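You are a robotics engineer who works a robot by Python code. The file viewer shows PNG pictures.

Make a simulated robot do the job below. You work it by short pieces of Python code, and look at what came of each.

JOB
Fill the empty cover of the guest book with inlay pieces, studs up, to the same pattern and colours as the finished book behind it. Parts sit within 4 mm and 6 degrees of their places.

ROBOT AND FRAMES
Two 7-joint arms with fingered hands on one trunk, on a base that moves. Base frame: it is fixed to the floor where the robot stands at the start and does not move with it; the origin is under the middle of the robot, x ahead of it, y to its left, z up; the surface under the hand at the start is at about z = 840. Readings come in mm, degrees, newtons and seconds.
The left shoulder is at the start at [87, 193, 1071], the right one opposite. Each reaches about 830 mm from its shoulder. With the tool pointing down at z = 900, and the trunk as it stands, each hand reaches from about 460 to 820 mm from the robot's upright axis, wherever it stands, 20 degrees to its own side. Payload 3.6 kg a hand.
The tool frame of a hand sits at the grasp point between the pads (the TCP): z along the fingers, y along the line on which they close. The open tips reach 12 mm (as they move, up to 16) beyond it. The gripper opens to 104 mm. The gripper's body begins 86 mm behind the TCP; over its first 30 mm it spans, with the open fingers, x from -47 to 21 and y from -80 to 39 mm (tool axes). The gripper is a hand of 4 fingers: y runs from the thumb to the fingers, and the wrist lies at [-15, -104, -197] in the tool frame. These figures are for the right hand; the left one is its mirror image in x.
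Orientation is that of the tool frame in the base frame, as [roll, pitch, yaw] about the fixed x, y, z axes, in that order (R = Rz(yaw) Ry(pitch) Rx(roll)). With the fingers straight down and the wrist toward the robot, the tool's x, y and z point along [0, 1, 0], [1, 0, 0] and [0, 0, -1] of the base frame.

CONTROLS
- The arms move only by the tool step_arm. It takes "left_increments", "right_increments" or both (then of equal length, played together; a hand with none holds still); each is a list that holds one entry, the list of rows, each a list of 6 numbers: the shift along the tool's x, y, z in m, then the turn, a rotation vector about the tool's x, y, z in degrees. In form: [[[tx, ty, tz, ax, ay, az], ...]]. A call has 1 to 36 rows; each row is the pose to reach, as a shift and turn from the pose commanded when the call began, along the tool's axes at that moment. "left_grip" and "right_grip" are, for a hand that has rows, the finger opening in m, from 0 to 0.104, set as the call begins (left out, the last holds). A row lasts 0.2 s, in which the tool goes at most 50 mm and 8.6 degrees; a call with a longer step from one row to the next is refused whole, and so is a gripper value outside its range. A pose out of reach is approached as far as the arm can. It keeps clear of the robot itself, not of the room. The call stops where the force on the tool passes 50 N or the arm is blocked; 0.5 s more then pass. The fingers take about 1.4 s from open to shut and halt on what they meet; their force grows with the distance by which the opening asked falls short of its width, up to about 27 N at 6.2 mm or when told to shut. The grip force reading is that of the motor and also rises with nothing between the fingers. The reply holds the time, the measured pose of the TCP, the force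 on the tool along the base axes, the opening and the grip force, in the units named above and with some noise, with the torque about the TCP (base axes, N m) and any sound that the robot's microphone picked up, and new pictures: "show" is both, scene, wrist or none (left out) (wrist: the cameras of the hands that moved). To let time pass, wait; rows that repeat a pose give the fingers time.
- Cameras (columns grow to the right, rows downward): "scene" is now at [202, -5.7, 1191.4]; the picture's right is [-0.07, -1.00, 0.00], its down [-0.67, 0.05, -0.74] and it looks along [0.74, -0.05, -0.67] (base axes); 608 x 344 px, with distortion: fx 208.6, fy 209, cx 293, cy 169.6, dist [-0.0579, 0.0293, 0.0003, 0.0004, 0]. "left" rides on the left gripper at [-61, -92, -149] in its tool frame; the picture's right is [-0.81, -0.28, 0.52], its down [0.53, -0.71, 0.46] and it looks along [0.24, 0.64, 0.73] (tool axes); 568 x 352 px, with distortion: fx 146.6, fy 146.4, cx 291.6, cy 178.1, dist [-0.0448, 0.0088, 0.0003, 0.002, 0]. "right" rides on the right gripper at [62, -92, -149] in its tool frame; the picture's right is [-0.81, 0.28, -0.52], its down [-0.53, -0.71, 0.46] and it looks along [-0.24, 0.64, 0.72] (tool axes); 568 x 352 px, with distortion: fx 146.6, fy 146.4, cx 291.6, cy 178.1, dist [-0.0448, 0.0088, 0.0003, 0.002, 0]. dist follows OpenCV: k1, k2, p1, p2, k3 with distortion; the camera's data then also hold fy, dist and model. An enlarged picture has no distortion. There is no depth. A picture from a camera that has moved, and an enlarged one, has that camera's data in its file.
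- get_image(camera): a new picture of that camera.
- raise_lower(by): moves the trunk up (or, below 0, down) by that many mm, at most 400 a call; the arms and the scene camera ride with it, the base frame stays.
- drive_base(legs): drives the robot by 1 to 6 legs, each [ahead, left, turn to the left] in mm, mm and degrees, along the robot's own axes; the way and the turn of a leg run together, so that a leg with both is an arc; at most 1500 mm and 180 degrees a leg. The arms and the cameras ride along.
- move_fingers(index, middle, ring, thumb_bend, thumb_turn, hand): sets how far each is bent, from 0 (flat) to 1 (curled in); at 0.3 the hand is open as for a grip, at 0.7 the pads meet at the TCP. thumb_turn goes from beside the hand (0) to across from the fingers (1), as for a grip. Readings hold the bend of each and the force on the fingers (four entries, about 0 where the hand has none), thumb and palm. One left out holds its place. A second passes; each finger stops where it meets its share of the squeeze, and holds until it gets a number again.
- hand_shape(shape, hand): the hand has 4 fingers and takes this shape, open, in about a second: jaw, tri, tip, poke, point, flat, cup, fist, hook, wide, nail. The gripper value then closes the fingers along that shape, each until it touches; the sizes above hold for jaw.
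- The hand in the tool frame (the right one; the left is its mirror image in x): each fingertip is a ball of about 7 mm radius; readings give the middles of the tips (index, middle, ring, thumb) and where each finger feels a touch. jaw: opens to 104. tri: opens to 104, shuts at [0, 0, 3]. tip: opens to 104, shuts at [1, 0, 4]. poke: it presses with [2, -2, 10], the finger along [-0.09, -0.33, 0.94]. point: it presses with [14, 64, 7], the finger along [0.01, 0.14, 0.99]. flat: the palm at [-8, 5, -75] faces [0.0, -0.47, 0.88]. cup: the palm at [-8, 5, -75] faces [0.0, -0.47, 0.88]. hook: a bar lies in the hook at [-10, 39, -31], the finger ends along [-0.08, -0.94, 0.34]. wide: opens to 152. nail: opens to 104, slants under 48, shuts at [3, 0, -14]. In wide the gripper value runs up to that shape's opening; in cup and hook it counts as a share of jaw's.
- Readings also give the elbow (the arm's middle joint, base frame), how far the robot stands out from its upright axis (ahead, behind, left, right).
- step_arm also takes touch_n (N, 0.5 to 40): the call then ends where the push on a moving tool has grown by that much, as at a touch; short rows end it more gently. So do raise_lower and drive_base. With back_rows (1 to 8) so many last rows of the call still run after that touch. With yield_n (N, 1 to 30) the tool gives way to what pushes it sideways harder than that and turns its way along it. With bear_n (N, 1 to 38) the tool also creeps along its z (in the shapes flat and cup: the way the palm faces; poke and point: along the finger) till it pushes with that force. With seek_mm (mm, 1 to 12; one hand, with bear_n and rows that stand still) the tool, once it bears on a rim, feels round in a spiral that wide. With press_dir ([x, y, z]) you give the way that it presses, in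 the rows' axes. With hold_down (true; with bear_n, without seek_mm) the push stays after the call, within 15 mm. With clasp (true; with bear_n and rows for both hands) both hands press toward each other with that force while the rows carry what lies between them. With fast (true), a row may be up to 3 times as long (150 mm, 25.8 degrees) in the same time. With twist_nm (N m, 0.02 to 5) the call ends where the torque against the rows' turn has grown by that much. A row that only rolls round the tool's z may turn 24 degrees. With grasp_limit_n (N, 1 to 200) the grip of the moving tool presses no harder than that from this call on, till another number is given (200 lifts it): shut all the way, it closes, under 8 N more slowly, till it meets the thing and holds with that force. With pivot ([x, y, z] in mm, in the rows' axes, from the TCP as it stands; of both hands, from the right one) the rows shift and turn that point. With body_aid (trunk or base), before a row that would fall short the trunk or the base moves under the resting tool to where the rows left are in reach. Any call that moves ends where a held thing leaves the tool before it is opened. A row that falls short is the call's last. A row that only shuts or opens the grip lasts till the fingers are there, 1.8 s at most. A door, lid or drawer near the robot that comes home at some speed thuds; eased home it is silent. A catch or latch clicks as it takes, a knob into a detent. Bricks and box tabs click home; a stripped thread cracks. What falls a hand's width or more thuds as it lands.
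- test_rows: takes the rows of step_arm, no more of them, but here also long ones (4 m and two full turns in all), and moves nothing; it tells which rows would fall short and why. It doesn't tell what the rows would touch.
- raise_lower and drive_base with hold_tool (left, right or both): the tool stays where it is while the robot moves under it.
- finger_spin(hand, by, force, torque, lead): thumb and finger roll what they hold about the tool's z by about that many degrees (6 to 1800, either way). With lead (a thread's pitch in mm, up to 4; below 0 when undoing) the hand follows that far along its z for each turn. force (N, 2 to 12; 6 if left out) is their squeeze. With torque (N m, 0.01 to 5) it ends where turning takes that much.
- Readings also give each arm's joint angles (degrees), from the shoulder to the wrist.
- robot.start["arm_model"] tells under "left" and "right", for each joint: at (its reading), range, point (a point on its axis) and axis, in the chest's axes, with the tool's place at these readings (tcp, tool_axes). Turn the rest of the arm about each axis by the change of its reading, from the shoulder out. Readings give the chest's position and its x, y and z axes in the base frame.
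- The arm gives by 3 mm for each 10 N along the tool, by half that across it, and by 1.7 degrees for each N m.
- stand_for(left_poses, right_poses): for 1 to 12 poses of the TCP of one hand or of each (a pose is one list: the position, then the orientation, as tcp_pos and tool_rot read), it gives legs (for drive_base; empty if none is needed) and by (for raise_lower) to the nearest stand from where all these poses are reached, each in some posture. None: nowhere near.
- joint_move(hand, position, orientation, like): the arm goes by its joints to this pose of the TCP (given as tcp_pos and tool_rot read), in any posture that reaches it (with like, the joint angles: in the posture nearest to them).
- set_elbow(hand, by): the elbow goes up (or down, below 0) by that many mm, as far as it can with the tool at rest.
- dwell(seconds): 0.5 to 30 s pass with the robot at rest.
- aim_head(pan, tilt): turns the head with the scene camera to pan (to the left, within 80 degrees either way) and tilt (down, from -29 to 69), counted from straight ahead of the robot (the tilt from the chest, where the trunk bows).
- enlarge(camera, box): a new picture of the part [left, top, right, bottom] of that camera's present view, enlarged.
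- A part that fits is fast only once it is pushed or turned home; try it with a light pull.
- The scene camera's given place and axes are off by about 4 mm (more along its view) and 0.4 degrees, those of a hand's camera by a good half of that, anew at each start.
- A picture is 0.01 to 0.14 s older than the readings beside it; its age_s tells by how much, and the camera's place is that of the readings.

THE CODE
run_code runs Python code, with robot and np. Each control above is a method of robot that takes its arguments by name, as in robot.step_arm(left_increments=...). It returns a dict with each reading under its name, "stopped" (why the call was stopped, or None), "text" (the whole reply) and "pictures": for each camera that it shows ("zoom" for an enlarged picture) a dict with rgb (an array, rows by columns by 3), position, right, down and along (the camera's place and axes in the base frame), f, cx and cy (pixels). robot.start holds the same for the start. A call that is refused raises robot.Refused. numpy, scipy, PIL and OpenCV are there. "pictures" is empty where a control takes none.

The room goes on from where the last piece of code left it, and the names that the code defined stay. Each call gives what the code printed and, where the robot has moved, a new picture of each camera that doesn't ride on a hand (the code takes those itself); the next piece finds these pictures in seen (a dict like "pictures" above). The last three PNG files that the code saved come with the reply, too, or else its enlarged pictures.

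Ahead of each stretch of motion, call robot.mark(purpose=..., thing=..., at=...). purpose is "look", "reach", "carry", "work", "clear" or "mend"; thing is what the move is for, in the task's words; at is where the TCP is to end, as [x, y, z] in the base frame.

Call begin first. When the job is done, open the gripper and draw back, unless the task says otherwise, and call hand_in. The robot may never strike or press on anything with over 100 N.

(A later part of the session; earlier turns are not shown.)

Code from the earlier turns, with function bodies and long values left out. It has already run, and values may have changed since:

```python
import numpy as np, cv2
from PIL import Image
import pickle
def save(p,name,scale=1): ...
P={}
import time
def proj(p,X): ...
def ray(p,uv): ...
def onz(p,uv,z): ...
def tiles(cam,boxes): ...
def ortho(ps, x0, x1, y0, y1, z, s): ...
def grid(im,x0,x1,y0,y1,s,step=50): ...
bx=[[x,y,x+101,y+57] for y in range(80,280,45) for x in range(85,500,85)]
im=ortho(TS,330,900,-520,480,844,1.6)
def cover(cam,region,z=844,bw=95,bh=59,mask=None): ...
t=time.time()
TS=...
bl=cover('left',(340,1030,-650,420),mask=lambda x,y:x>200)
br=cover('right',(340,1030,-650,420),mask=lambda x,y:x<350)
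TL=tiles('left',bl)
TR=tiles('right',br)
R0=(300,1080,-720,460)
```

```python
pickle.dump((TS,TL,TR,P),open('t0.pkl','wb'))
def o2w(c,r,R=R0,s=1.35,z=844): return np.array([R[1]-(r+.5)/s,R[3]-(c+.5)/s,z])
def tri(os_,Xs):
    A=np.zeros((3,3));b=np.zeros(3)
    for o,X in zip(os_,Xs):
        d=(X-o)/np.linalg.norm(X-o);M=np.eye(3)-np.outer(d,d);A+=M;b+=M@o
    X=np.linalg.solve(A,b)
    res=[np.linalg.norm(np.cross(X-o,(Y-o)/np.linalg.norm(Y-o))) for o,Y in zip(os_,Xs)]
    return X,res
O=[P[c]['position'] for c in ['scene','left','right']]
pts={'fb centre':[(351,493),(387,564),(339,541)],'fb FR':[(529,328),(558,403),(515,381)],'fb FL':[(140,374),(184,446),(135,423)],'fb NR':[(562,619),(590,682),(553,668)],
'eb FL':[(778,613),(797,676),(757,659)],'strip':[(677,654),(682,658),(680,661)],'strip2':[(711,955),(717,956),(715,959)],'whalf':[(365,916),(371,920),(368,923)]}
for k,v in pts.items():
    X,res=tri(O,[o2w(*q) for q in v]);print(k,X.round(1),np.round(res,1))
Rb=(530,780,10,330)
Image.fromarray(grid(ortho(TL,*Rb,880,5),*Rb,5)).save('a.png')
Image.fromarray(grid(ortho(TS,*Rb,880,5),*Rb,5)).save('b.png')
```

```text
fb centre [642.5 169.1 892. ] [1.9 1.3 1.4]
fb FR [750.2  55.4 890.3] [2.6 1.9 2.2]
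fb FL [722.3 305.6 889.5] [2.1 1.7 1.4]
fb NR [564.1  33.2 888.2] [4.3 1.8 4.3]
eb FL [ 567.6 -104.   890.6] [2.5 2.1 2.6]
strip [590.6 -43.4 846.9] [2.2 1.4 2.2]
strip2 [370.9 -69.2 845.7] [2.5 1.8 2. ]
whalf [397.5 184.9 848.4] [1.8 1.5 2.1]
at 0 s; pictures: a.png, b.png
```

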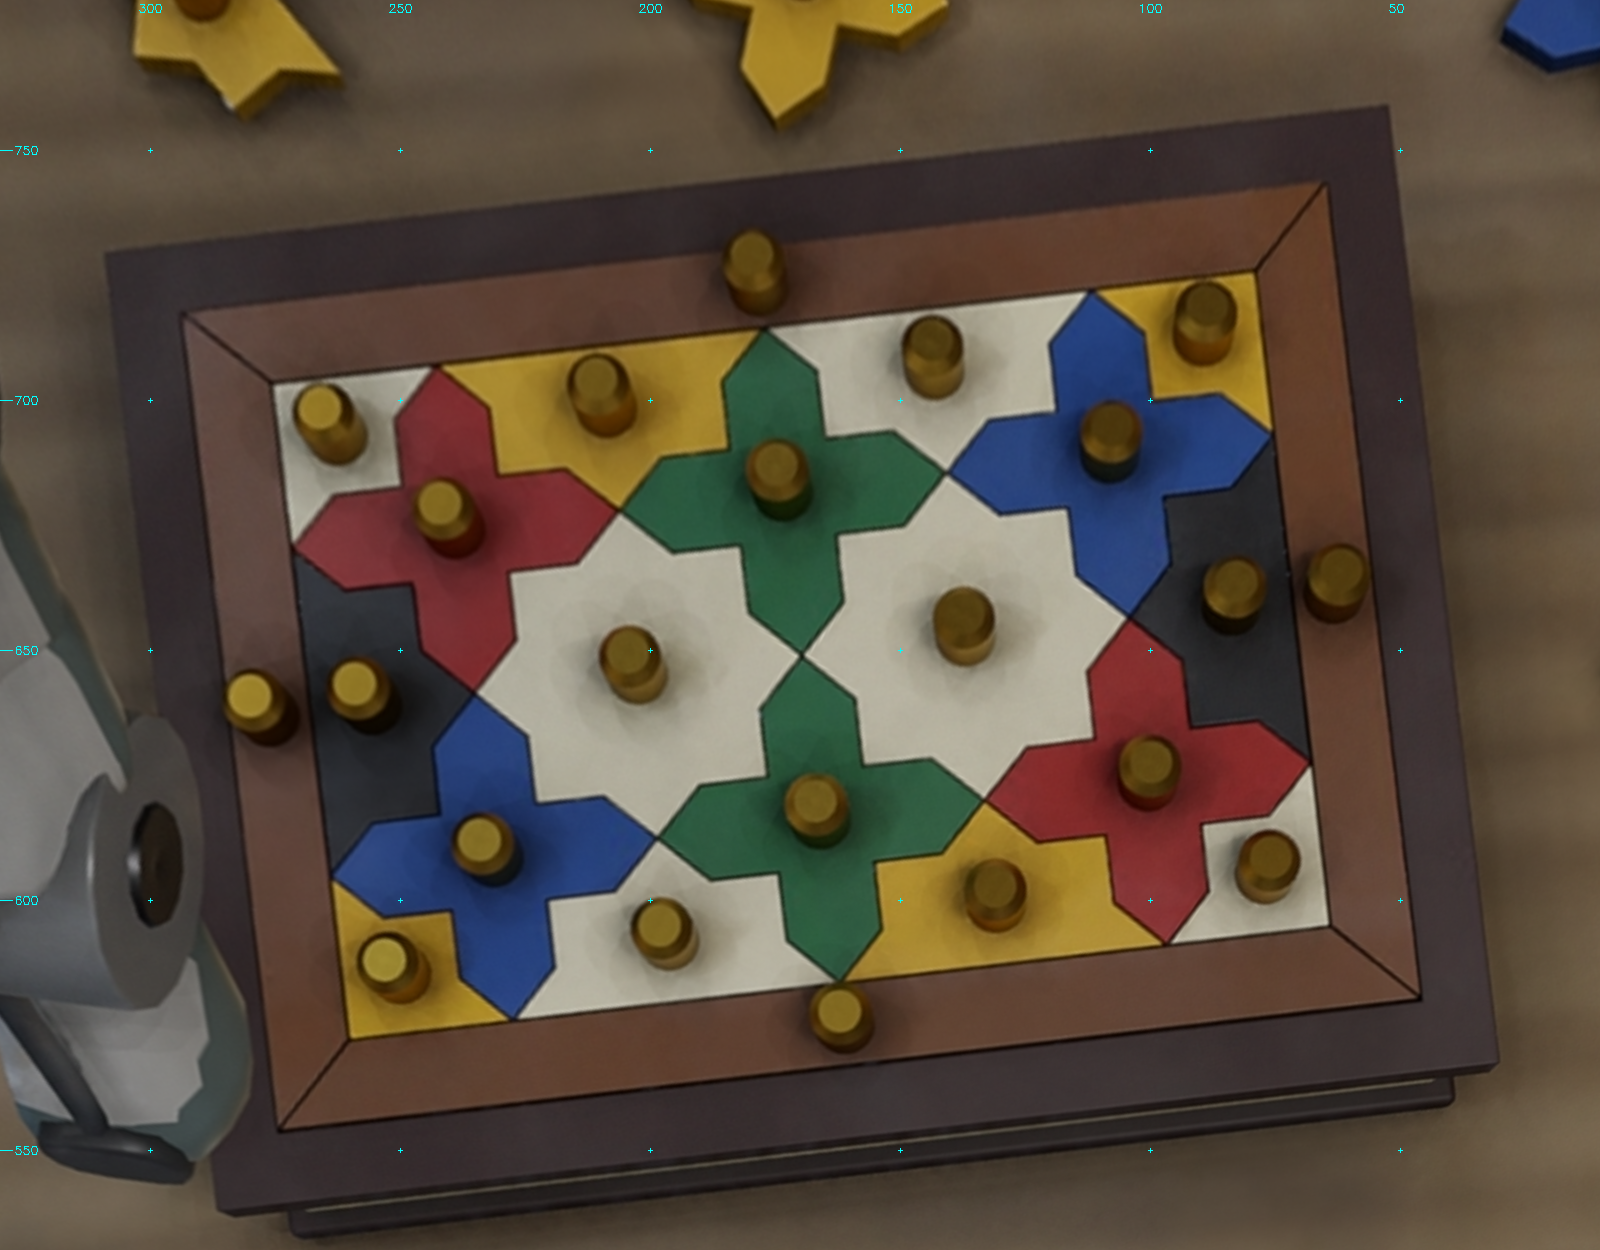

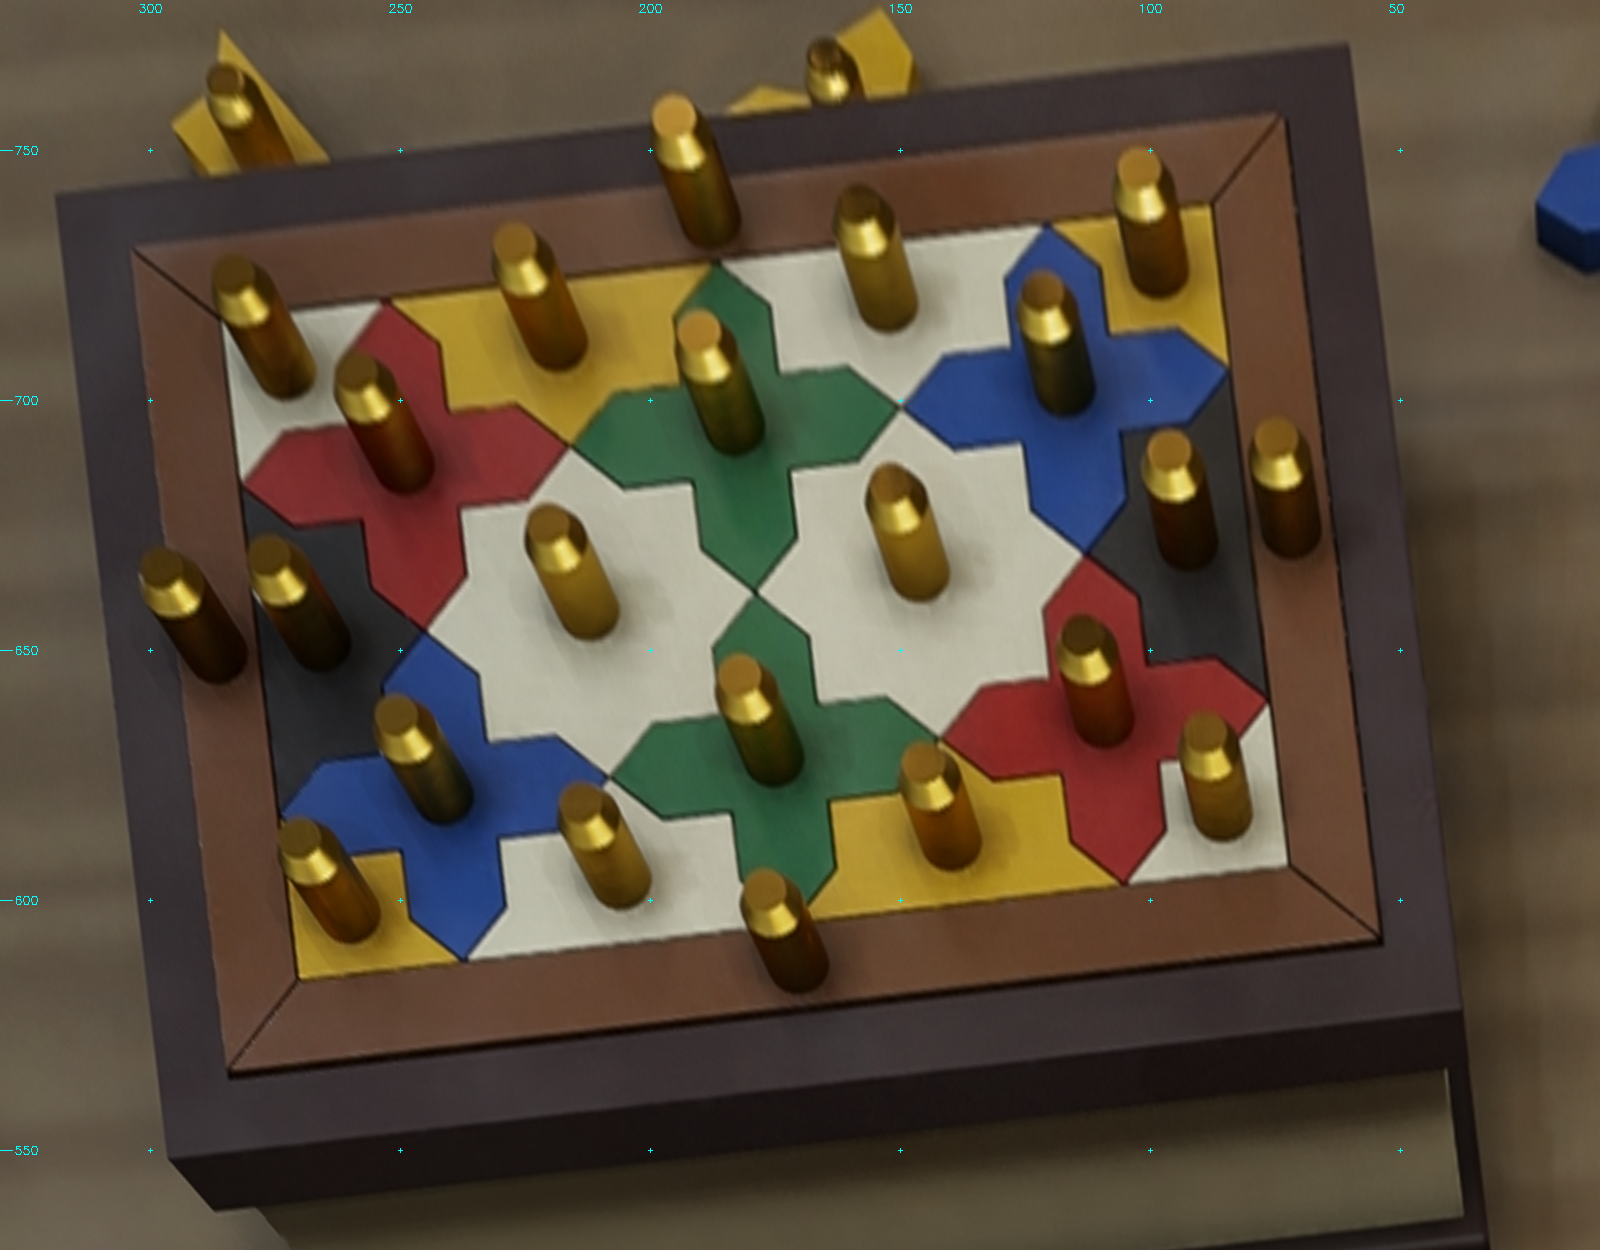

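```python
def zoom_at(cam,X,w=None,p=None):
    p=p or robot.get_image(camera=cam)['pictures'][cam]
    u,v=proj(p,np.asarray(X,float)); H,W=p['rgb'].shape[:2]
    w=w or W/6; h=w*H/W
    l=int(round(min(max(u-w/2,0),W-w)));t=int(round(min(max(v-h/2,0),H-h)))
    return robot.enlarge(camera=cam,box=[l,t,int(round(l+w)),int(round(t+h))])['pictures']['zoom']
zs=[zoom_at('scene',X,50,P['scene']) for X in [(390,283,850),(413,157,850),(458,55,850),(410,-437,850),(662,-150,850),(540,-483,850)]]
print([(z['f'],z['rgb'].shape) for z in zs])
def sheet(ims,n):
    h=max(i.shape[0] for i in ims);w=max(i.shape[1] for i in ims)
    S=np.zeros((h*((len(ims)+n-1)//n),w*n,3),np.uint8)
    for k,i in enumerate(ims): S[h*(k//n):h*(k//n)+i.shape[0],w*(k%n):w*(k%n)+i.shape[1]]=i
    return S
Image.fromarray(sheet([z['rgb'] for z in zs],2)).save('a.png')
Rb=(360,610,-400,-80)
Image.fromarray(grid(ortho(TS,*Rb,889,5),*Rb,5)).save('b.png')
```

```text
[(2429.6, (346, 608, 3)), (2437.4, (346, 608, 3)), (2505.7, (346, 608, 3)), (2491.4, (346, 608, 3)), (2514.0, (346, 608, 3)), (2433.5, (346, 608, 3))]
at 0 s; pictures: a.png, b.png
```

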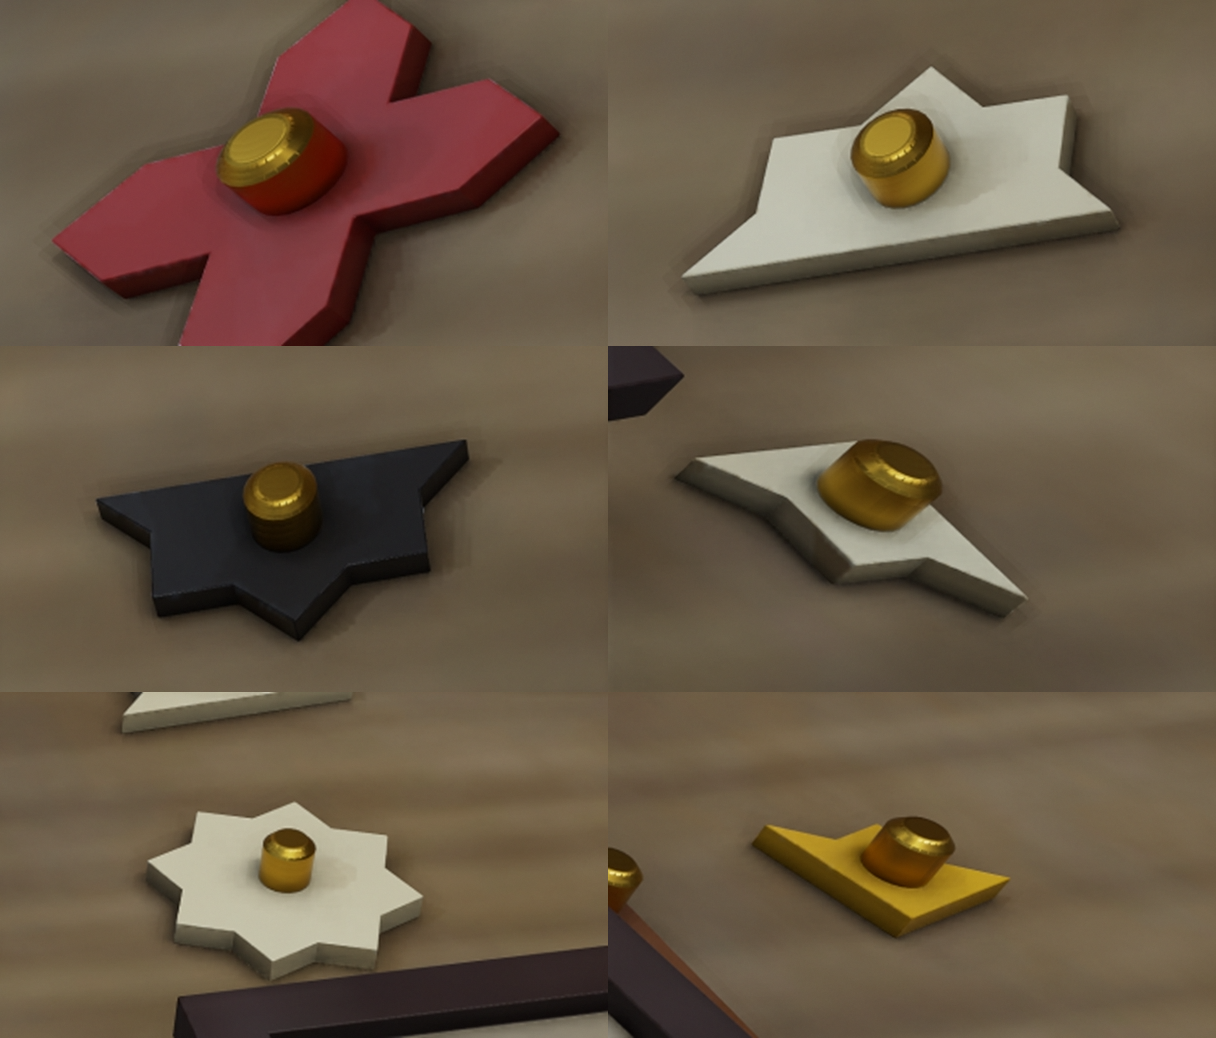

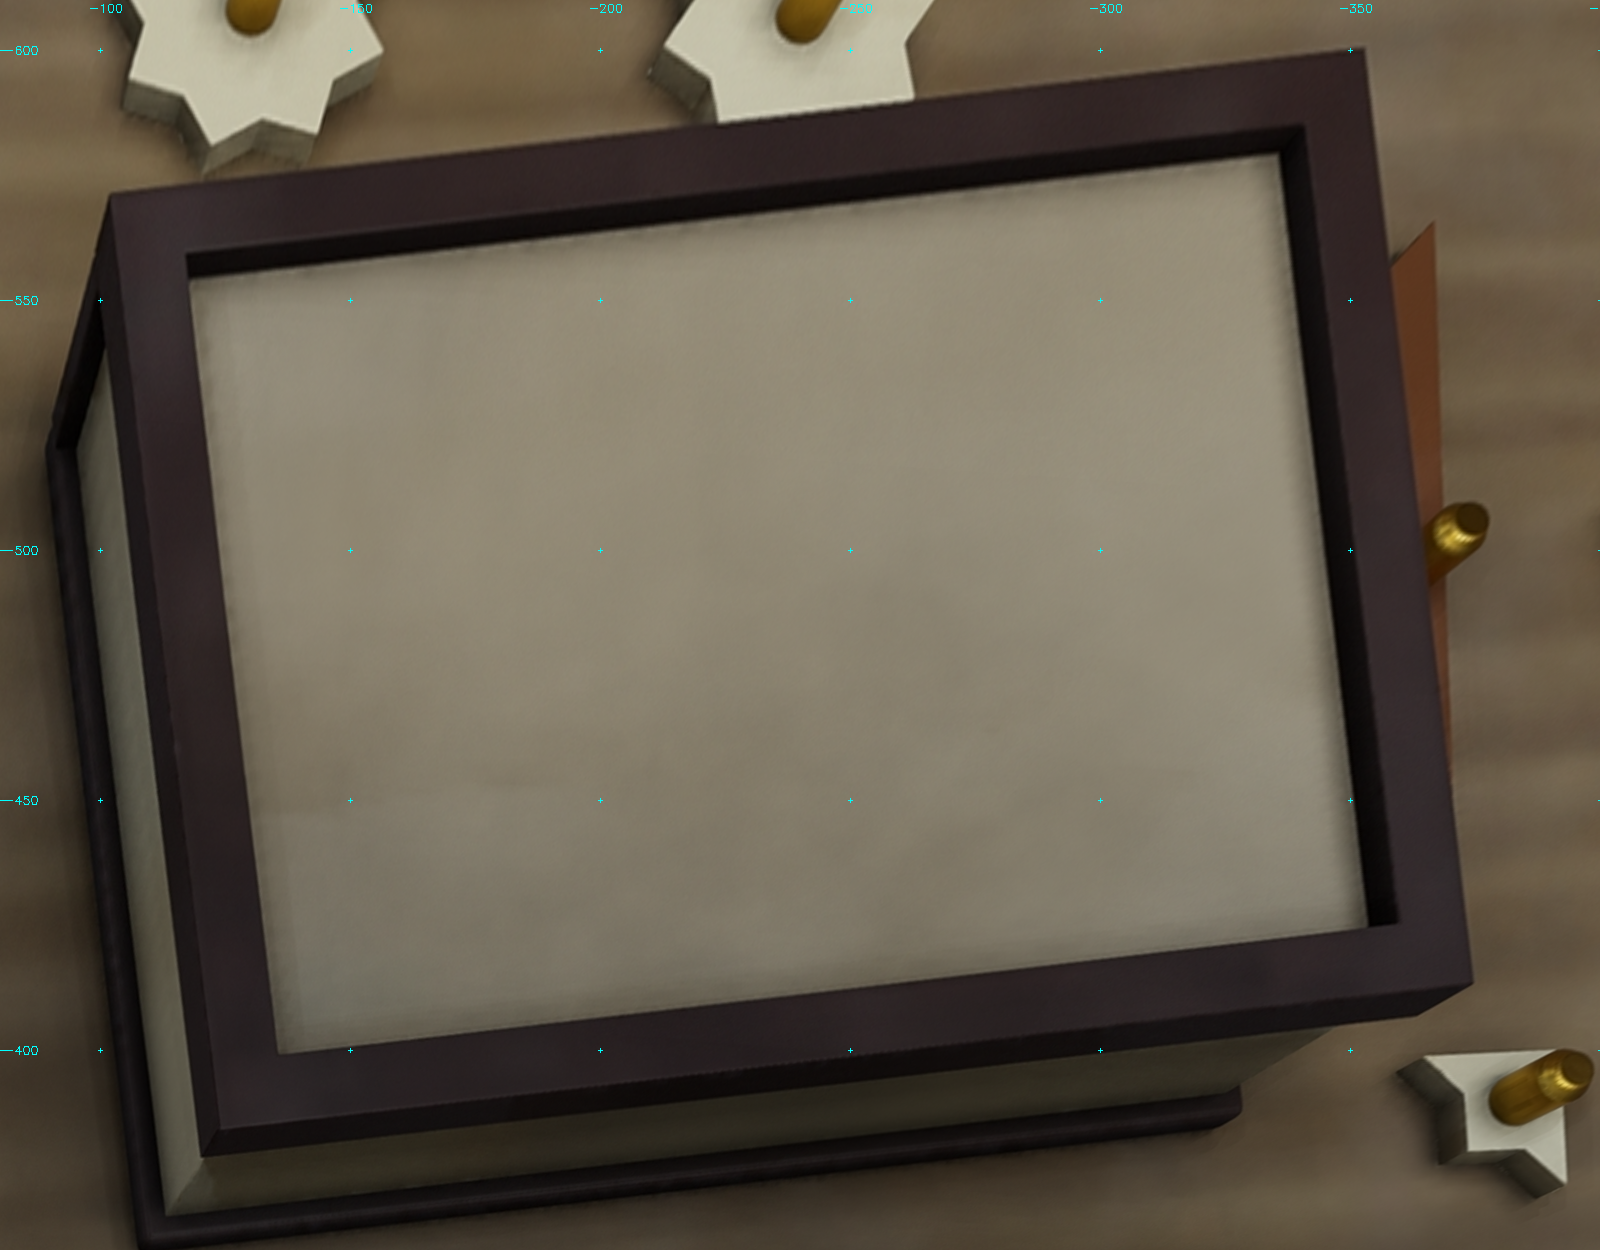

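```python
for T in (TS,TL,TR):
    A=np.array([np.r_[t['position'],t['along']] for t in T]);print(A.mean(0).round(4),A.std(0).round(5))
print([(round(t['f'],1),t['cx'],t['cy']) for t in TL[:6]])
lib=r'''
import numpy as np, cv2
from scipy.spatial.transform import Rotation as Rot
from scipy.optimize import least_squares
from scipy.ndimage import map_coordinates, gaussian_filter1d
def rz(a):
    a=np.radians(a);c,s=np.cos(a),np.sin(a);return np.array([[c,-s,0],[s,c,0],[0,0,1.]])
def inset(V,g):
    V=np.asarray(V,float);n=len(V);out=[]
    for i in range(n):
        e1=V[i]-V[i-1];e2=V[(i+1)%n]-V[i];e1/=np.linalg.norm(e1);e2/=np.linalg.norm(e2)
        n1=np.array([-e1[1],e1[0]]);n2=np.array([-e2[1],e2[0]])
        out.append(V[i]+g*(n1+n2)/(1+n1@n2))
    return np.array(out)
def nominal(kind,R,w):
    # counter-clockwise; origin: star centre / cross centre / middle of the strip; +x: symmetry axis (half: towards the points; strip: towards the short side)
    st=lambda k:(R if k%2==0 else R*0.765367)*np.array([np.cos(k*np.pi/8),np.sin(k*np.pi/8)])
    if kind=='star': return np.array([st(k) for k in range(16)])
    if kind=='half': return np.array([st(k) for k in range(-4,5)])
    if kind=='quarter': return np.array([[0,0]]+[st(k) for k in range(-2,3)])
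    if kind=='cross':
        q=np.array([[1,0],[.707107,.292893],[.292893,.292893],[.292893,.707107]])*R
        return np.vstack([q@rz(90*k)[:2,:2].T for k in range(4)])
    L=3*R if kind=='long' else 2*R
    return np.array([[-w/2,-L-w],[w/2,-L],[w/2,L],[-w/2,L+w]])
def campose(p):
    M=np.array([p['right'],p['down'],p['along']],float).T
    u,s,vt=np.linalg.svd(M);return np.asarray(p['position'],float),u@vt
def corrected(p,c):
    # c: shift (camera axes, mm) and turn (camera axes, deg)
    o,M=campose(p);q=dict(p);q['position']=o+M@np.asarray(c[:3]);M=M@Rot.from_rotvec(np.radians(c[3:6])).as_matrix()
    q['right'],q['down'],q['along']=M.T;return q
def samples(V,step=2.0,margin=1.2):
    # returns edge index and parameter
    I=[];S=[]
    for i in range(len(V)):
        L=np.linalg.norm(V[(i+1)%len(V)]-V[i]);n=max(2,int((L-2*margin)/step)+1)
        for s in np.linspace(margin/L,1-margin/L,n): I.append(i);S.append(s)
    return np.array(I),np.array(S)
def onpoly(V,I,S):
    A=V[I];B=V[(I+1)%len(V)];e=(B-A);e=e/np.linalg.norm(e,axis=1,keepdims=True)
    return A+(B-A)*S[:,None],e
'''
open('lib1.py','w').write(lib);exec(lib)
```

```text
[ 2.0200e+02 -5.7000e+00  1.1914e+03  7.3680e-01 -5.0200e-02 -6.7420e-01] [0. 0. 0. 0. 0. 0.]
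[ 4.7750e+02  1.2360e+02  1.3217e+03  6.4430e-01  2.4520e-01 -7.2440e-01] [0. 0. 0. 0. 0. 0.]
[ 3.6100e+02 -1.3560e+02  1.2473e+03  6.4470e-01 -2.4320e-01 -7.2480e-01] [0. 0. 0. 0. 0. 0.]
[(797.4, -517.6, 1025.6), (791.1, -930.8, 1013.8), (785.9, -976.9, 1004.7), (796.4, -76.8, 758.8), (796.4, -513.5, 764.4), (808.3, -963.7, 776.4)]
at 0 s; pictures: none, as the robot has not moved
```

```python
Rr,Ww=32.0,16.0
init={'K1':('half',900,320),'Yq1':('quarter',905,245),'L1':('long',937,70),'Yh1':('half',805,303),'Yx':('cross',810,173),'B1':('cross',805,-8),
'Wh1':('half',750,-155),'Yh2':('half',788,-260),'R1':('cross',958,-368),'Rh':('half',940,-510),'S1':('short',838,-405),'G1':('cross',768,-395),'G2':('cross',763,-500),
'Wq1':('quarter',660,-16),'St1':('star',662,-150),'St2':('star',662,-277),'B2':('cross',645,-493),'L2':('long',482,-63),'S2':('short',532,-414),
'Yq2':('quarter',538,-483),'Wq2':('quarter',410,-437),'K2':('half',458,55),'Wh2':('half',413,157),'R2':('cross',390,283)}
view={k:'L' for k in init}
for k in ['R1','B2','Rh']: view[k]='S'
for k in ['S2','Yq2','Wq2']: view[k]='R'
TT={'S':TS,'L':TL,'R':TR}
from scipy.signal import fftconvolve
pose={}
ims=[]
for k,(kind,x,y) in init.items():
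    h=130 if kind in('long','short') else 50; s=2
    im=ortho(TT[view[k]],x-h,x+h,y-h,y+h,846,s)
    lab=cv2.cvtColor(im,cv2.COLOR_RGB2LAB).astype(np.float32)
    gy=np.stack([cv2.Sobel(cv2.GaussianBlur(lab[...,i],(0,0),1),cv2.CV_32F,0,1) for i in range(3)],-1)
    gx=np.stack([cv2.Sobel(cv2.GaussianBlur(lab[...,i],(0,0),1),cv2.CV_32F,1,0) for i in range(3)],-1)
    V=nominal(kind,Rr,Ww); V=inset(V,0.3); cen={'half':np.array([12,0]),'quarter':np.array([16.5,0])}.get(kind,np.zeros(2))
    I,S=samples(V,2.5);Q,e=onpoly(V,I,S);Q=Q-cen;N=np.c_[e[:,1],-e[:,0]]
    best=(-1,)
    per={'star':45,'cross':90}.get(kind,360)
    dd=np.array([[a,b] for a in range(-14,15) for b in range(-14,15)])
    for a in np.arange(0,per,1.0 if kind in('long','short') else 2):
        M=rz(a)[:2,:2];q=Q@M.T;n=N@M.T
        r=np.clip(np.round((h-q[:,0])*s-.5).astype(int)[None]+dd[:,:1],0,2*h*s-1);c=np.clip(np.round((h-q[:,1])*s-.5).astype(int)[None]+dd[:,1:],0,2*h*s-1)
        g=np.linalg.norm(gy[r,c]*n[None,:,:1]+gx[r,c]*n[None,:,1:],axis=-1)
        sc=np.sqrt(g).mean(1);j=sc.argmax()
        if sc[j]>best[0]: best=(sc[j],a,dd[j])
    a=best[1];c=np.array([x,y])-best[2]/s-rz(a)[:2,:2]@cen
    pose[k]=np.array([c[0],c[1],a])
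    W_=V@rz(a)[:2,:2].T+c
    cv2.polylines(im,[np.round(np.c_[(y+h-W_[:,1])*s-.5,(x+h-W_[:,0])*s-.5]*16).astype(np.int32)],True,(0,255,255),1,cv2.LINE_AA,4)
    im=cv2.resize(im,(250,250),interpolation=cv2.INTER_AREA);cv2.putText(im,k,(3,15),0,.6,(255,255,255),1);ims.append(im)
    print(k,pose[k].round(1))
Image.fromarray(sheet(ims,6)).save('a.png')
kind_of={k:v[0] for k,v in init.items()}
```

```text
K1 [886.5 325.9 312. ]
Yq1 [914.9 256.5 224. ]
L1 [939.5  68.  356. ]
Yh1 [811.7 292.8 130. ]
Yx [809. 173.  78.]
B1 [805.  -9.  12.]
Wh1 [ 740.7 -157.1   10. ]
Yh2 [ 794.2 -251.6  236. ]
R1 [ 959.5 -366.    22. ]
Rh [ 937.1 -521.    66. ]
S1 [ 838.5 -409.5  187. ]
G1 [ 769.5 -399.5   20. ]
G2 [ 766.  -506.5    4. ]
Wq1 [660.6 -33.5  92. ]
St1 [ 663.5 -152.    28. ]
St2 [ 661.5 -277.5   10. ]
B2 [ 652. -497.   62.]
L2 [483.5 -65.5 277. ]
S2 [ 539.  -410.5   49. ]
Yq2 [ 522.7 -476.3  334. ]
Wq2 [ 424.3 -447.5  138. ]
K2 [470.4  56.7 188. ]
Wh2 [401.1 153.7   6. ]
R2 [391.  282.5  14. ]
at 0 s; pictures: a.png
```

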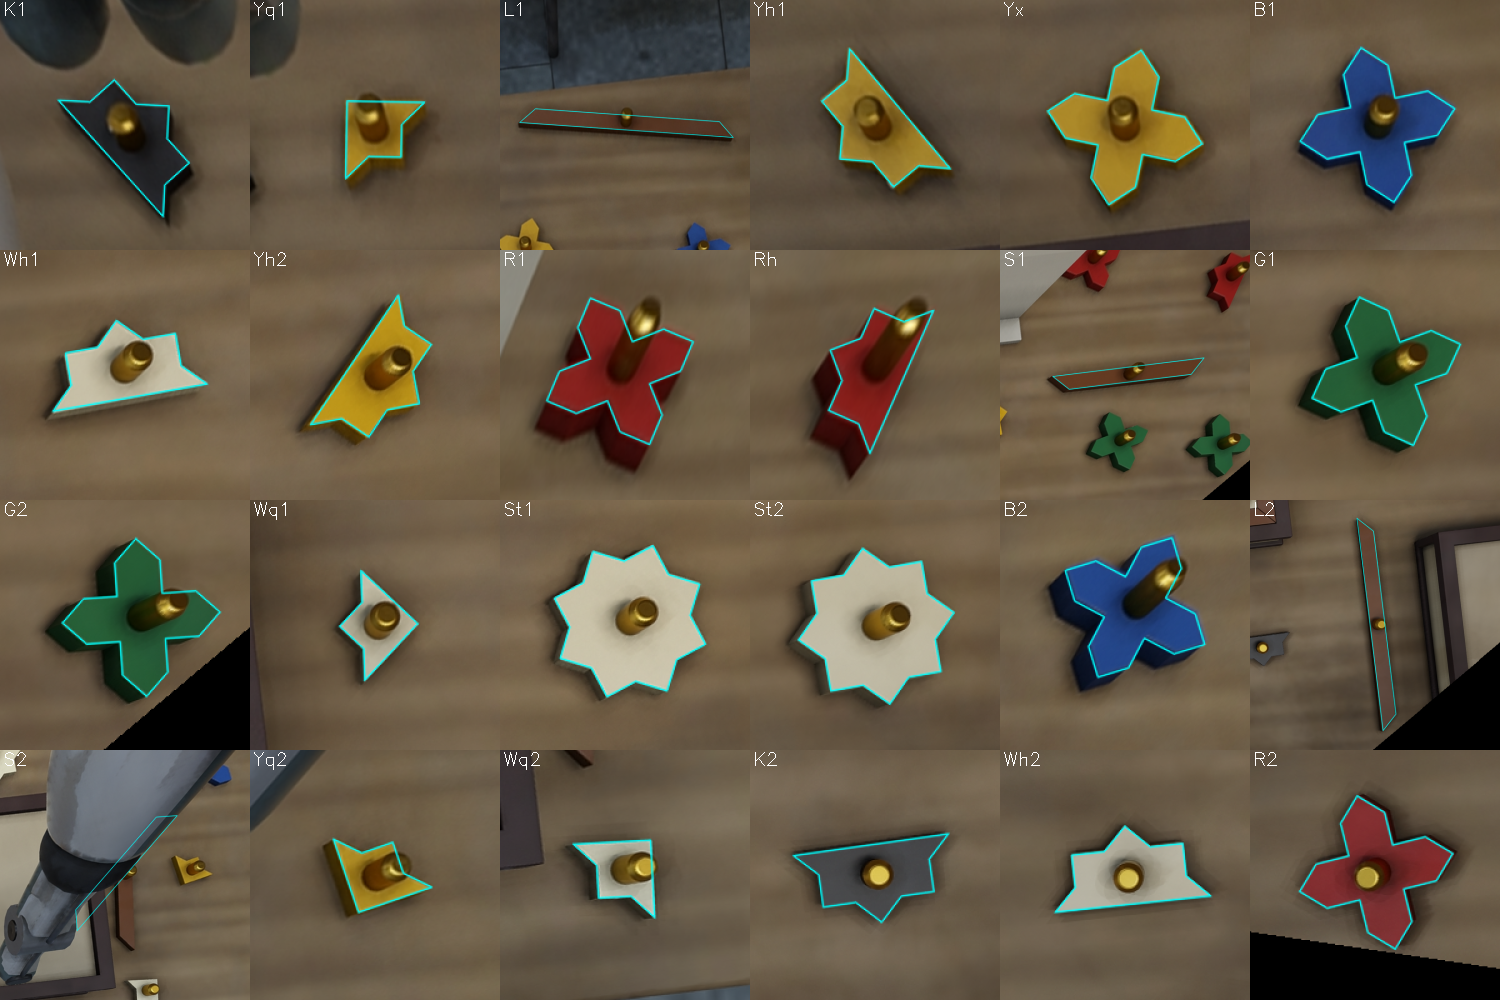

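```python
lib=r'''
def prep(p):
    if 'g' not in p: p['g']=cv2.GaussianBlur(np.asarray(p['rgb']).astype(np.float32),(0,0),0.7)
    return p['g']
def profiles(ps,X,N,ts):
    n=len(X);best=np.full(n,-1);bm=np.full(n,2.0);G=X[:,None]+N[:,None]*ts[None,:,None]
    UV=[]
    for j,p in enumerate(ps):
        h,w=p['rgb'].shape[:2];uv=np.nan_to_num(proj(p,G[:,[0,-1]]),nan=-1e4)
        m=np.minimum(np.minimum(uv[...,0],w-1-uv[...,0]),np.minimum(uv[...,1],h-1-uv[...,1])).min(1)
        m=np.where(m>2,np.minimum(m,30)+p['f']/20,-1)
        u=m>bm;best[u]=j;bm[u]=m[u]
    C=np.zeros((n,len(ts),3));pix=np.ones(n)
    for j in set(best)-{-1}:
        u=best==j;uv=proj(ps[j],G[u]).astype(np.float32)
        C[u]=cv2.remap(prep(ps[j]),uv[...,0],uv[...,1],cv2.INTER_CUBIC)
        pix[u]=np.linalg.norm(uv[:,-1]-uv[:,0],axis=1)/(ts[-1]-ts[0])
    return C,best>=0,pix
def edges(ps,X,N,d,mode='first',thr=10,E=None):
    # offset along N of the edge; 'first': first clear step coming from the inside (-N)
    ts=np.arange(-d,d+1e-6,0.05);C,ok,pix=profiles(ps,X,N,ts)
    if E is not None:
        for sft in(-.35,.35):
            C2,ok2,_=profiles(ps,X+E*sft,N,ts);C=C+C2;ok&=ok2
        C/=3
    G=np.linalg.norm(gaussian_filter1d(C,2.0,axis=1,order=1,mode='nearest'),axis=-1)/0.05/pix[:,None]  # per pixel
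    T=np.full(len(X),np.nan);Sg=np.zeros(len(X))
    for i in np.where(ok)[0]:
        g=G[i];pk=np.where((g[1:-1]>g[:-2])&(g[1:-1]>=g[2:]))[0]+1
        pk=pk[(pk>3)&(pk<len(ts)-4)]
        if not len(pk): continue
        pk=pk[g[pk]>max(thr/4,(0.33 if mode=='first' else .5)*g[pk].max())]
        if not len(pk): continue
        k=pk[0] if mode=='first' else pk[-1] if mode=='last' else pk[np.argmin(abs(ts[pk]))] if mode=='near' else pk[np.argmax(g[pk])]
        den=g[k-1]-2*g[k]+g[k+1]
        T[i]=ts[k]+(0.05*0.5*(g[k-1]-g[k+1])/den if den<0 else 0);Sg[i]=g[k]
    return T,Sg
def seg_clear(o,X,A,B,r):
    # True where the sight line from o to X passes farther than r from the segment A-B
    Q=A+(B-A)*np.linspace(0,1,9)[:,None];D=X-o;L=np.linalg.norm(D,axis=1,keepdims=True);D=D/L
    V=Q-o;t=np.clip(D@V.T,0,L);dist=np.linalg.norm(V[None]-t[...,None]*D[:,None],axis=-1)
    return dist.min(1)>r
def linedist(o,D,X,E):
    c=np.cross(D,E);return ((o-X)*c).sum(-1)/np.linalg.norm(c,axis=-1)
'''
open('lib2.py','w').write(lib);exec(lib)
pose['S2']=np.array([533,-414,90.])
STUD={'half':12.,'quarter':16.5}
def world(V,ps_,z): 
    return np.c_[V@rz(ps_[2])[:2,:2].T+ps_[:2],np.full(len(V),z)]
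def fit2d(ps,kind,ps0,z,ds=(4,2,1.2,.8),R=32,w=16,g=.3,extra=None):
    V=inset(nominal(kind,R,w),g);I,S=samples(V,1.5 if kind not in('long','short') else 2.5);q=np.array(ps0,float);o=np.asarray(ps[0]['position'])
    for d in ds:
        Vw=world(V,q,z);X,E=onpoly(Vw,I,S);N=np.c_[E[:,1],-E[:,0],0*E[:,0]]
        s0=world(np.array([[STUD.get(kind,0),0]]),q,z)[0]
        ok=seg_clear(o,X,s0+[0,0,4],s0+[0,0,11],7.8)
        T,Sg=edges(ps,X,N,d,E=E);ok&=np.isfinite(T)
        if ok.sum()<10: return q,None
        Y=(X+N*T[:,None])[ok]
        def f(v):
            X,E=onpoly(world(V,v,z),I[ok],S[ok]);return (Y[:,0]-X[:,0])*E[:,1]-(Y[:,1]-X[:,1])*E[:,0]
        r=least_squares(f,q,loss='cauchy',f_scale=max(.15,d/5));q=r.x
    good=abs(r.fun)<.45
    return q,dict(Y=Y[good],I=I[ok][good],S=S[ok][good],frac=good.sum()/len(I),rms=np.sqrt(np.mean(r.fun[good]**2)),mean=r.fun[good].mean())
OB={}
for k in pose:
    for v in 'SLR':
        off={'S':[0,4],'L':[0,0],'R':[-2,1]}
        q0=pose[k].copy();q0[:2]+=np.array(off[v])-off[view[k]]
        q,ob=fit2d(TT[v],kind_of[k],q0,846)
        if ob and ob['frac']>.45:
            OB[k,v]=ob;ob['q']=q;print(k,v,q.round(2),round(ob['frac'],2),round(ob['rms'],2),round(ob['mean'],2))
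```

```text
K1 S [887.01 330.19 312.64] 0.74 0.18 -0.06
K1 L [886.36 325.79 312.42] 0.84 0.2 -0.08
K1 R [881.65 325.83 312.39] 0.87 0.18 0.08
Yq1 S [915.91 260.99 224.18] 0.77 0.17 0.03
Yq1 L [914.66 256.74 224.86] 0.84 0.23 0.12
Yq1 R [910.34 256.15 223.59] 0.79 0.2 0.1
L1 S [940.16  72.4  355.6 ] 0.56 0.19 -0.08
L1 L [939.72  69.19 356.32] 0.86 0.19 0.0
L1 R [934.    69.55 356.14] 0.88 0.21 -0.08
Yh1 L [811.71 292.74 129.84] 0.9 0.2 0.11
Yh1 R [808.05 292.76 130.12] 0.9 0.13 0.07
Yx L [809.02 172.85  78.75] 0.97 0.19 0.11
Yx R [805.06 173.17  78.51] 0.77 0.14 0.04
B1 S [805.32  -4.65  12.93] 0.78 0.18 -0.03
B1 L [804.77  -9.09  12.89] 0.81 0.2 -0.07
B1 R [800.32  -8.14  12.86] 0.9 0.22 -0.13
Wh1 S [ 741.94 -152.53   10.78] 0.81 0.2 -0.02
Wh1 L [ 740.39 -156.89   10.72] 0.92 0.19 0.14
Wh1 R [ 736.09 -155.18   10.6 ] 0.85 0.13 0.05
Yh2 S [ 795.24 -246.57  235.36] 0.8 0.19 0.08
Yh2 L [ 794.19 -251.37  235.12] 0.9 0.13 0.1
Yh2 R [ 789.1  -248.87  235.25] 0.85 0.18 -0.05
R1 S [ 959.48 -366.2    22.36] 0.63 0.24 -0.11
R1 L [ 958.68 -371.53   21.85] 0.48 0.14 0.0
Rh S [ 938.02 -520.36   65.87] 0.61 0.24 -0.11
Rh L [ 935.92 -526.26   65.42] 0.75 0.14 0.0
S1 S [ 839.45 -404.42  186.62] 0.75 0.26 -0.05
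S1 L [ 838.38 -409.07  186.54] 0.9 0.14 0.1
G1 S [ 770.78 -394.63   20.47] 0.73 0.23 -0.06
G1 L [ 769.49 -399.42   19.86] 0.83 0.14 -0.01
G2 S [ 767.39 -501.67    5.29] 0.78 0.23 -0.03
G2 L [ 765.92 -506.24    4.52] 0.88 0.16 -0.01
Wq1 S [661.79 -29.29  92.11] 0.7 0.18 0.13
Wq1 L [660.26 -33.53  91.94] 0.89 0.18 0.14
Wq1 R [656.9  -32.38  91.55] 0.79 0.11 0.03
St1 S [ 665.1  -147.78   28.54] 0.9 0.23 0.16
St1 L [ 663.4  -151.93   28.44] 0.94 0.23 0.19
St1 R [ 659.89 -150.34   28.25] 1.0 0.12 0.01
St2 S [ 663.54 -273.23   10.41] 0.76 0.21 0.09
St2 L [ 661.61 -277.49   10.23] 1.0 0.16 0.14
St2 R [ 657.63 -275.12   10.26] 0.99 0.13 -0.05
B2 S [ 652.57 -497.36   61.86] 0.83 0.16 -0.04
L2 S [484.71 -61.59 276.68] 0.92 0.15 -0.04
L2 L [482.71 -65.59 276.61] 0.96 0.13 -0.1
L2 R [480.35 -64.2  276.59] 0.97 0.17 -0.13
S2 R [ 533.04 -414.08   91.76] 0.45 0.24 -0.17
Yq2 S [ 527.84 -475.86  333.88] 0.83 0.11 0.05
Yq2 R [ 522.61 -476.16  333.75] 0.83 0.13 -0.0
Wq2 S [ 428.51 -447.11  137.94] 0.81 0.15 0.12
Wq2 R [ 423.99 -447.82  137.71] 0.84 0.08 0.04
K2 S [471.96  60.47 187.58] 0.89 0.15 0.02
K2 L [470.29  56.81 187.75] 0.9 0.21 -0.17
K2 R [468.29  57.82 187.53] 0.98 0.13 -0.04
Wh2 S [402.51 157.7    6.3 ] 0.92 0.15 0.13
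Wh2 L [401.16 153.8    6.22] 1.0 0.15 0.14
Wh2 R [399.18 155.2    6.14] 0.99 0.11 0.09
R2 S [392.37 286.53  13.44] 0.91 0.13 0.09
R2 L [391.02 282.29  13.47] 0.99 0.09 0.04
at 0 s; pictures: none, as the robot has not moved
```

```python
lib=r'''
def edges(ps,X,N,d,mode='first',thr=10,E=None,gam=2.2):
    ts=np.arange(-d,d+1e-6,0.05);C,ok,pix=profiles(ps,X,N,ts)
    if E is not None:
        for sft in(-.35,.35):
            C2,ok2,_=profiles(ps,X+E*sft,N,ts);C=C+C2;ok&=ok2
        C/=3
    G=np.linalg.norm(gaussian_filter1d(C,2.0,axis=1,order=1,mode='nearest'),axis=-1)/0.05/pix[:,None]
    GL=np.linalg.norm(gaussian_filter1d((np.clip(C,0,255)/255)**gam,2.0,axis=1,order=1,mode='nearest'),axis=-1)
    T=np.full(len(X),np.nan);Sg=np.zeros(len(X));n=len(ts)
    for i in np.where(ok)[0]:
        g=G[i];pk=np.where((g[1:-1]>g[:-2])&(g[1:-1]>=g[2:]))[0]+1
        pk=pk[(pk>3)&(pk<n-4)]
        if not len(pk): continue
        pk=pk[g[pk]>max(thr/4,(0.33 if mode in('first','last') else .5)*g[pk].max())]
        if not len(pk): continue
        k=pk[0] if mode=='first' else pk[-1] if mode=='last' else pk[np.argmin(abs(ts[pk]))] if mode=='near' else pk[np.argmax(g[pk])]
        Sg[i]=g[k];g=GL[i];k0=k
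        while 1<k<n-2 and max(g[k-1],g[k+1])>g[k]: k+=1 if g[k+1]>g[k-1] else -1
        if abs(k-k0)*.05*pix[i]>1.2 or not 1<k<n-2: continue
        den=g[k-1]-2*g[k]+g[k+1]
        T[i]=ts[k]+(0.05*0.5*(g[k-1]-g[k+1])/den if den<0 else 0)
    return T,Sg
'''
open('lib3.py','w').write(lib);exec(lib)
for (k,v) in list(OB):
    q,ob=fit2d(TT[v],kind_of[k],OB[k,v]['q'],846,ds=(1.2,1.0));ob['q']=q;OB[k,v]=ob
print([(k,v,round(o['mean'],2),round(o['rms'],2)) for (k,v),o in OB.items() if k in('K2','Wh2','St1','B1','R2','L2')])
# layout in the book frame: x = short axis (away), y = long axis (left)
def layout(R=32,w=16):
    L={}
    L['far']=('long',2*R+w/2,0,180);L['near']=('long',-2*R-w/2,0,0);L['left']=('short',0,3*R+w/2,270);L['right']=('short',0,-3*R-w/2,90)
    L['qFL']=('quarter',2*R,3*R,225);L['qFR']=('quarter',2*R,-3*R,135);L['qNL']=('quarter',-2*R,3*R,315);L['qNR']=('quarter',-2*R,-3*R,45)
    L['hFL']=('half',2*R,R,180);L['hFR']=('half',2*R,-R,180);L['hNL']=('half',-2*R,R,0);L['hNR']=('half',-2*R,-R,0)
    L['hL']=('half',0,3*R,270);L['hR']=('half',0,-3*R,90);L['sL']=('star',0,R,0);L['sR']=('star',0,-R,0)
    for n,x in(('F',R),('N',-R)):
        for m,y in(('L',2*R),('M',0),('R',-2*R)): L['c'+n+m]=('cross',x,y,0)
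    return L
LAY=layout()
colour={'qFL':'W','qNR':'W','qFR':'Y','qNL':'Y','hFL':'Y','hNR':'Y','hFR':'W','hNL':'W','hL':'K','hR':'K','sL':'W','sR':'W','cFL':'R','cNR':'R','cFM':'G','cNM':'G','cFR':'B','cNL':'B'}
def compose(B,l): return np.r_[B[:2]+rz(B[2])[:2,:2]@np.array(l[:2],float),B[2]+l[2]]
FB={}
for v,(c,r) in zip('SLR',pts['fb centre']):
    X=o2w(c,r);o=TT[v][0]['position'];X=o+(X-o)*(891-o[2])/(X[2]-o[2]);B=np.r_[X[:2],6.5]
    for n in LAY:
        q0=compose(B,LAY[n][1:]);q,ob=fit2d(TT[v],LAY[n][0],q0,891,ds=(1.6,1.0))
        if ob and ob['frac']>.35: FB[n,v]=ob;ob['q']=q
    print(v,[(n,round(o['mean'],2)) for (n,vv),o in FB.items() if vv==v])
```

```text
[('B1', 'S', np.float64(-0.06), np.float64(0.18)), ('B1', 'L', np.float64(-0.17), np.float64(0.22)), ('B1', 'R', np.float64(-0.19), np.float64(0.24)), ('St1', 'S', np.float64(0.02), np.float64(0.12)), ('St1', 'L', np.float64(0.04), np.float64(0.07)), ('St1', 'R', np.float64(-0.14), np.float64(0.17)), ('L2', 'S', np.float64(-0.09), np.float64(0.17)), ('L2', 'L', np.float64(-0.18), np.float64(0.22)), ('L2', 'R', np.float64(-0.19), np.float64(0.22)), ('K2', 'S', np.float64(0.02), np.float64(0.15)), ('K2', 'L', np.float64(-0.15), np.float64(0.19)), ('K2', 'R', np.float64(-0.06), np.float64(0.14)), ('Wh2', 'S', np.float64(0.02), np.float64(0.05)), ('Wh2', 'L', np.float64(0.03), np.float64(0.04)), ('Wh2', 'R', np.float64(0.01), np.float64(0.05)), ('R2', 'S', np.float64(0.01), np.float64(0.11)), ('R2', 'L', np.float64(-0.06), np.float64(0.1))]
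S [('far', np.float64(0.06)), ('near', np.float64(0.06)), ('left', np.float64(-0.14)), ('right', np.float64(-0.14)), ('qFL', np.float64(-0.08)), ('qFR', np.float64(-0.13)), ('qNL', np.float64(-0.11)), ('qNR', np.float64(-0.1)), ('hFL', np.float64(-0.14)), ('hFR', np.float64(-0.08)), ('hNL', np.float64(-0.1)), ('hNR', np.float64(-0.14)), ('hL', np.float64(0.03)), ('hR', np.float64(-0.01)), ('sL', np.float64(-0.08)), ('sR', np.float64(-0.09)), ('cFL', np.float64(-0.02)), ('cFM', np.float64(0.08)), ('cFR', np.float64(0.06)), ('cNL', np.float64(0.06)), ('cNM', np.float64(0.04)), ('cNR', np.float64(0.05))]
L [('far', np.float64(-0.01)), ('near', np.float64(-0.11)), ('left', np.float64(-0.12)), ('right', np.float64(-0.11)), ('qFL', np.float64(-0.12)), ('qFR', np.float64(-0.1)), ('qNL', np.float64(-0.12)), ('qNR', np.float64(-0.08)), ('hFL', np.float64(-0.13)), ('hFR', np.float64(-0.09)), ('hNL', np.float64(-0.1)), ('hNR', np.float64(-0.1)), ('hL', np.float64(-0.1)), ('hR', np.float64(0.02)), ('sL', np.float64(-0.06)), ('sR', np.float64(-0.05)), ('cFL', np.float64(0.11)), ('cFM', np.float64(0.12)), ('cFR', np.float64(0.1)), ('cNL', np.float64(0.1)), ('cNM', np.float64(0.19)), ('cNR', np.float64(-0.03))]
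R [('far', np.float64(0.01)), ('near', np.float64(-0.04)), ('left', np.float64(-0.13)), ('right', np.float64(-0.12)), ('qFL', np.float64(-0.11)), ('qFR', np.float64(-0.09)), ('qNL', np.float64(-0.1)), ('qNR', np.float64(-0.12)), ('hFL', np.float64(-0.15)), ('hFR', np.float64(-0.13)), ('hNL', np.float64(-0.1)), ('hNR', np.float64(-0.14)), ('hL', np.float64(-0.08)), ('hR', np.float64(-0.01)), ('sL', np.float64(-0.11)), ('sR', np.float64(-0.14)), ('cFL', np.float64(-0.01)), ('cFM', np.float64(0.1)), ('cFR', np.float64(0.1)), ('cNL', np.float64(-0.14)), ('cNM', np.float64(0.15)), ('cNR', np.float64(-0.03))]
at 0 s; pictures: none, as the robot has not moved
```

```python
def rect(a,b): return np.array([[a,-b],[a,b],[-a,b],[-a,-b]],float)
def fitrect(ps,q0,z,a,b,ds,mode,sides=(0,1,2,3),free=True,thr=6):
    q=np.r_[q0,a,b].astype(float);I,S=samples(rect(a,b),2.5,3);u=np.isin(I,sides);I=I[u];S=S[u]
    for d in ds:
        X,E=onpoly(world(rect(q[3],q[4]),q[:3],z),I,S);N=np.c_[E[:,1],-E[:,0],0*E[:,0]]
        T,Sg=edges(ps,X,N,d,mode,thr,E);ok=np.isfinite(T);Y=(X+N*T[:,None])[ok];q1=q.copy()
        def f(v):
            X,E=onpoly(world(rect(v[3],v[4]),v[:3],z),I[ok],S[ok]);return np.r_[(Y[:,0]-X[:,0])*E[:,1]-(Y[:,1]-X[:,1])*E[:,0],(v-q1)*.02]
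        r=least_squares(f,q,loss='cauchy',f_scale=max(.15,d/5));q=r.x
    good=abs(r.fun[:-5])<.45
    return q,dict(Y=Y[good],I=I[ok][good],S=S[ok][good],n=np.bincount(I[ok][good],minlength=4),rms=np.sqrt(np.mean(r.fun[:-5][good]**2)))
ims=[]
Rb=(360,610,-400,-80)
for v in 'SLR':
    ims.append(grid(ortho(TT[v],*Rb,891,2.5),*Rb,2.5))
Image.fromarray(sheet(ims,2)).save('a.png')
```

```text
at 0 s; pictures: a.png
```

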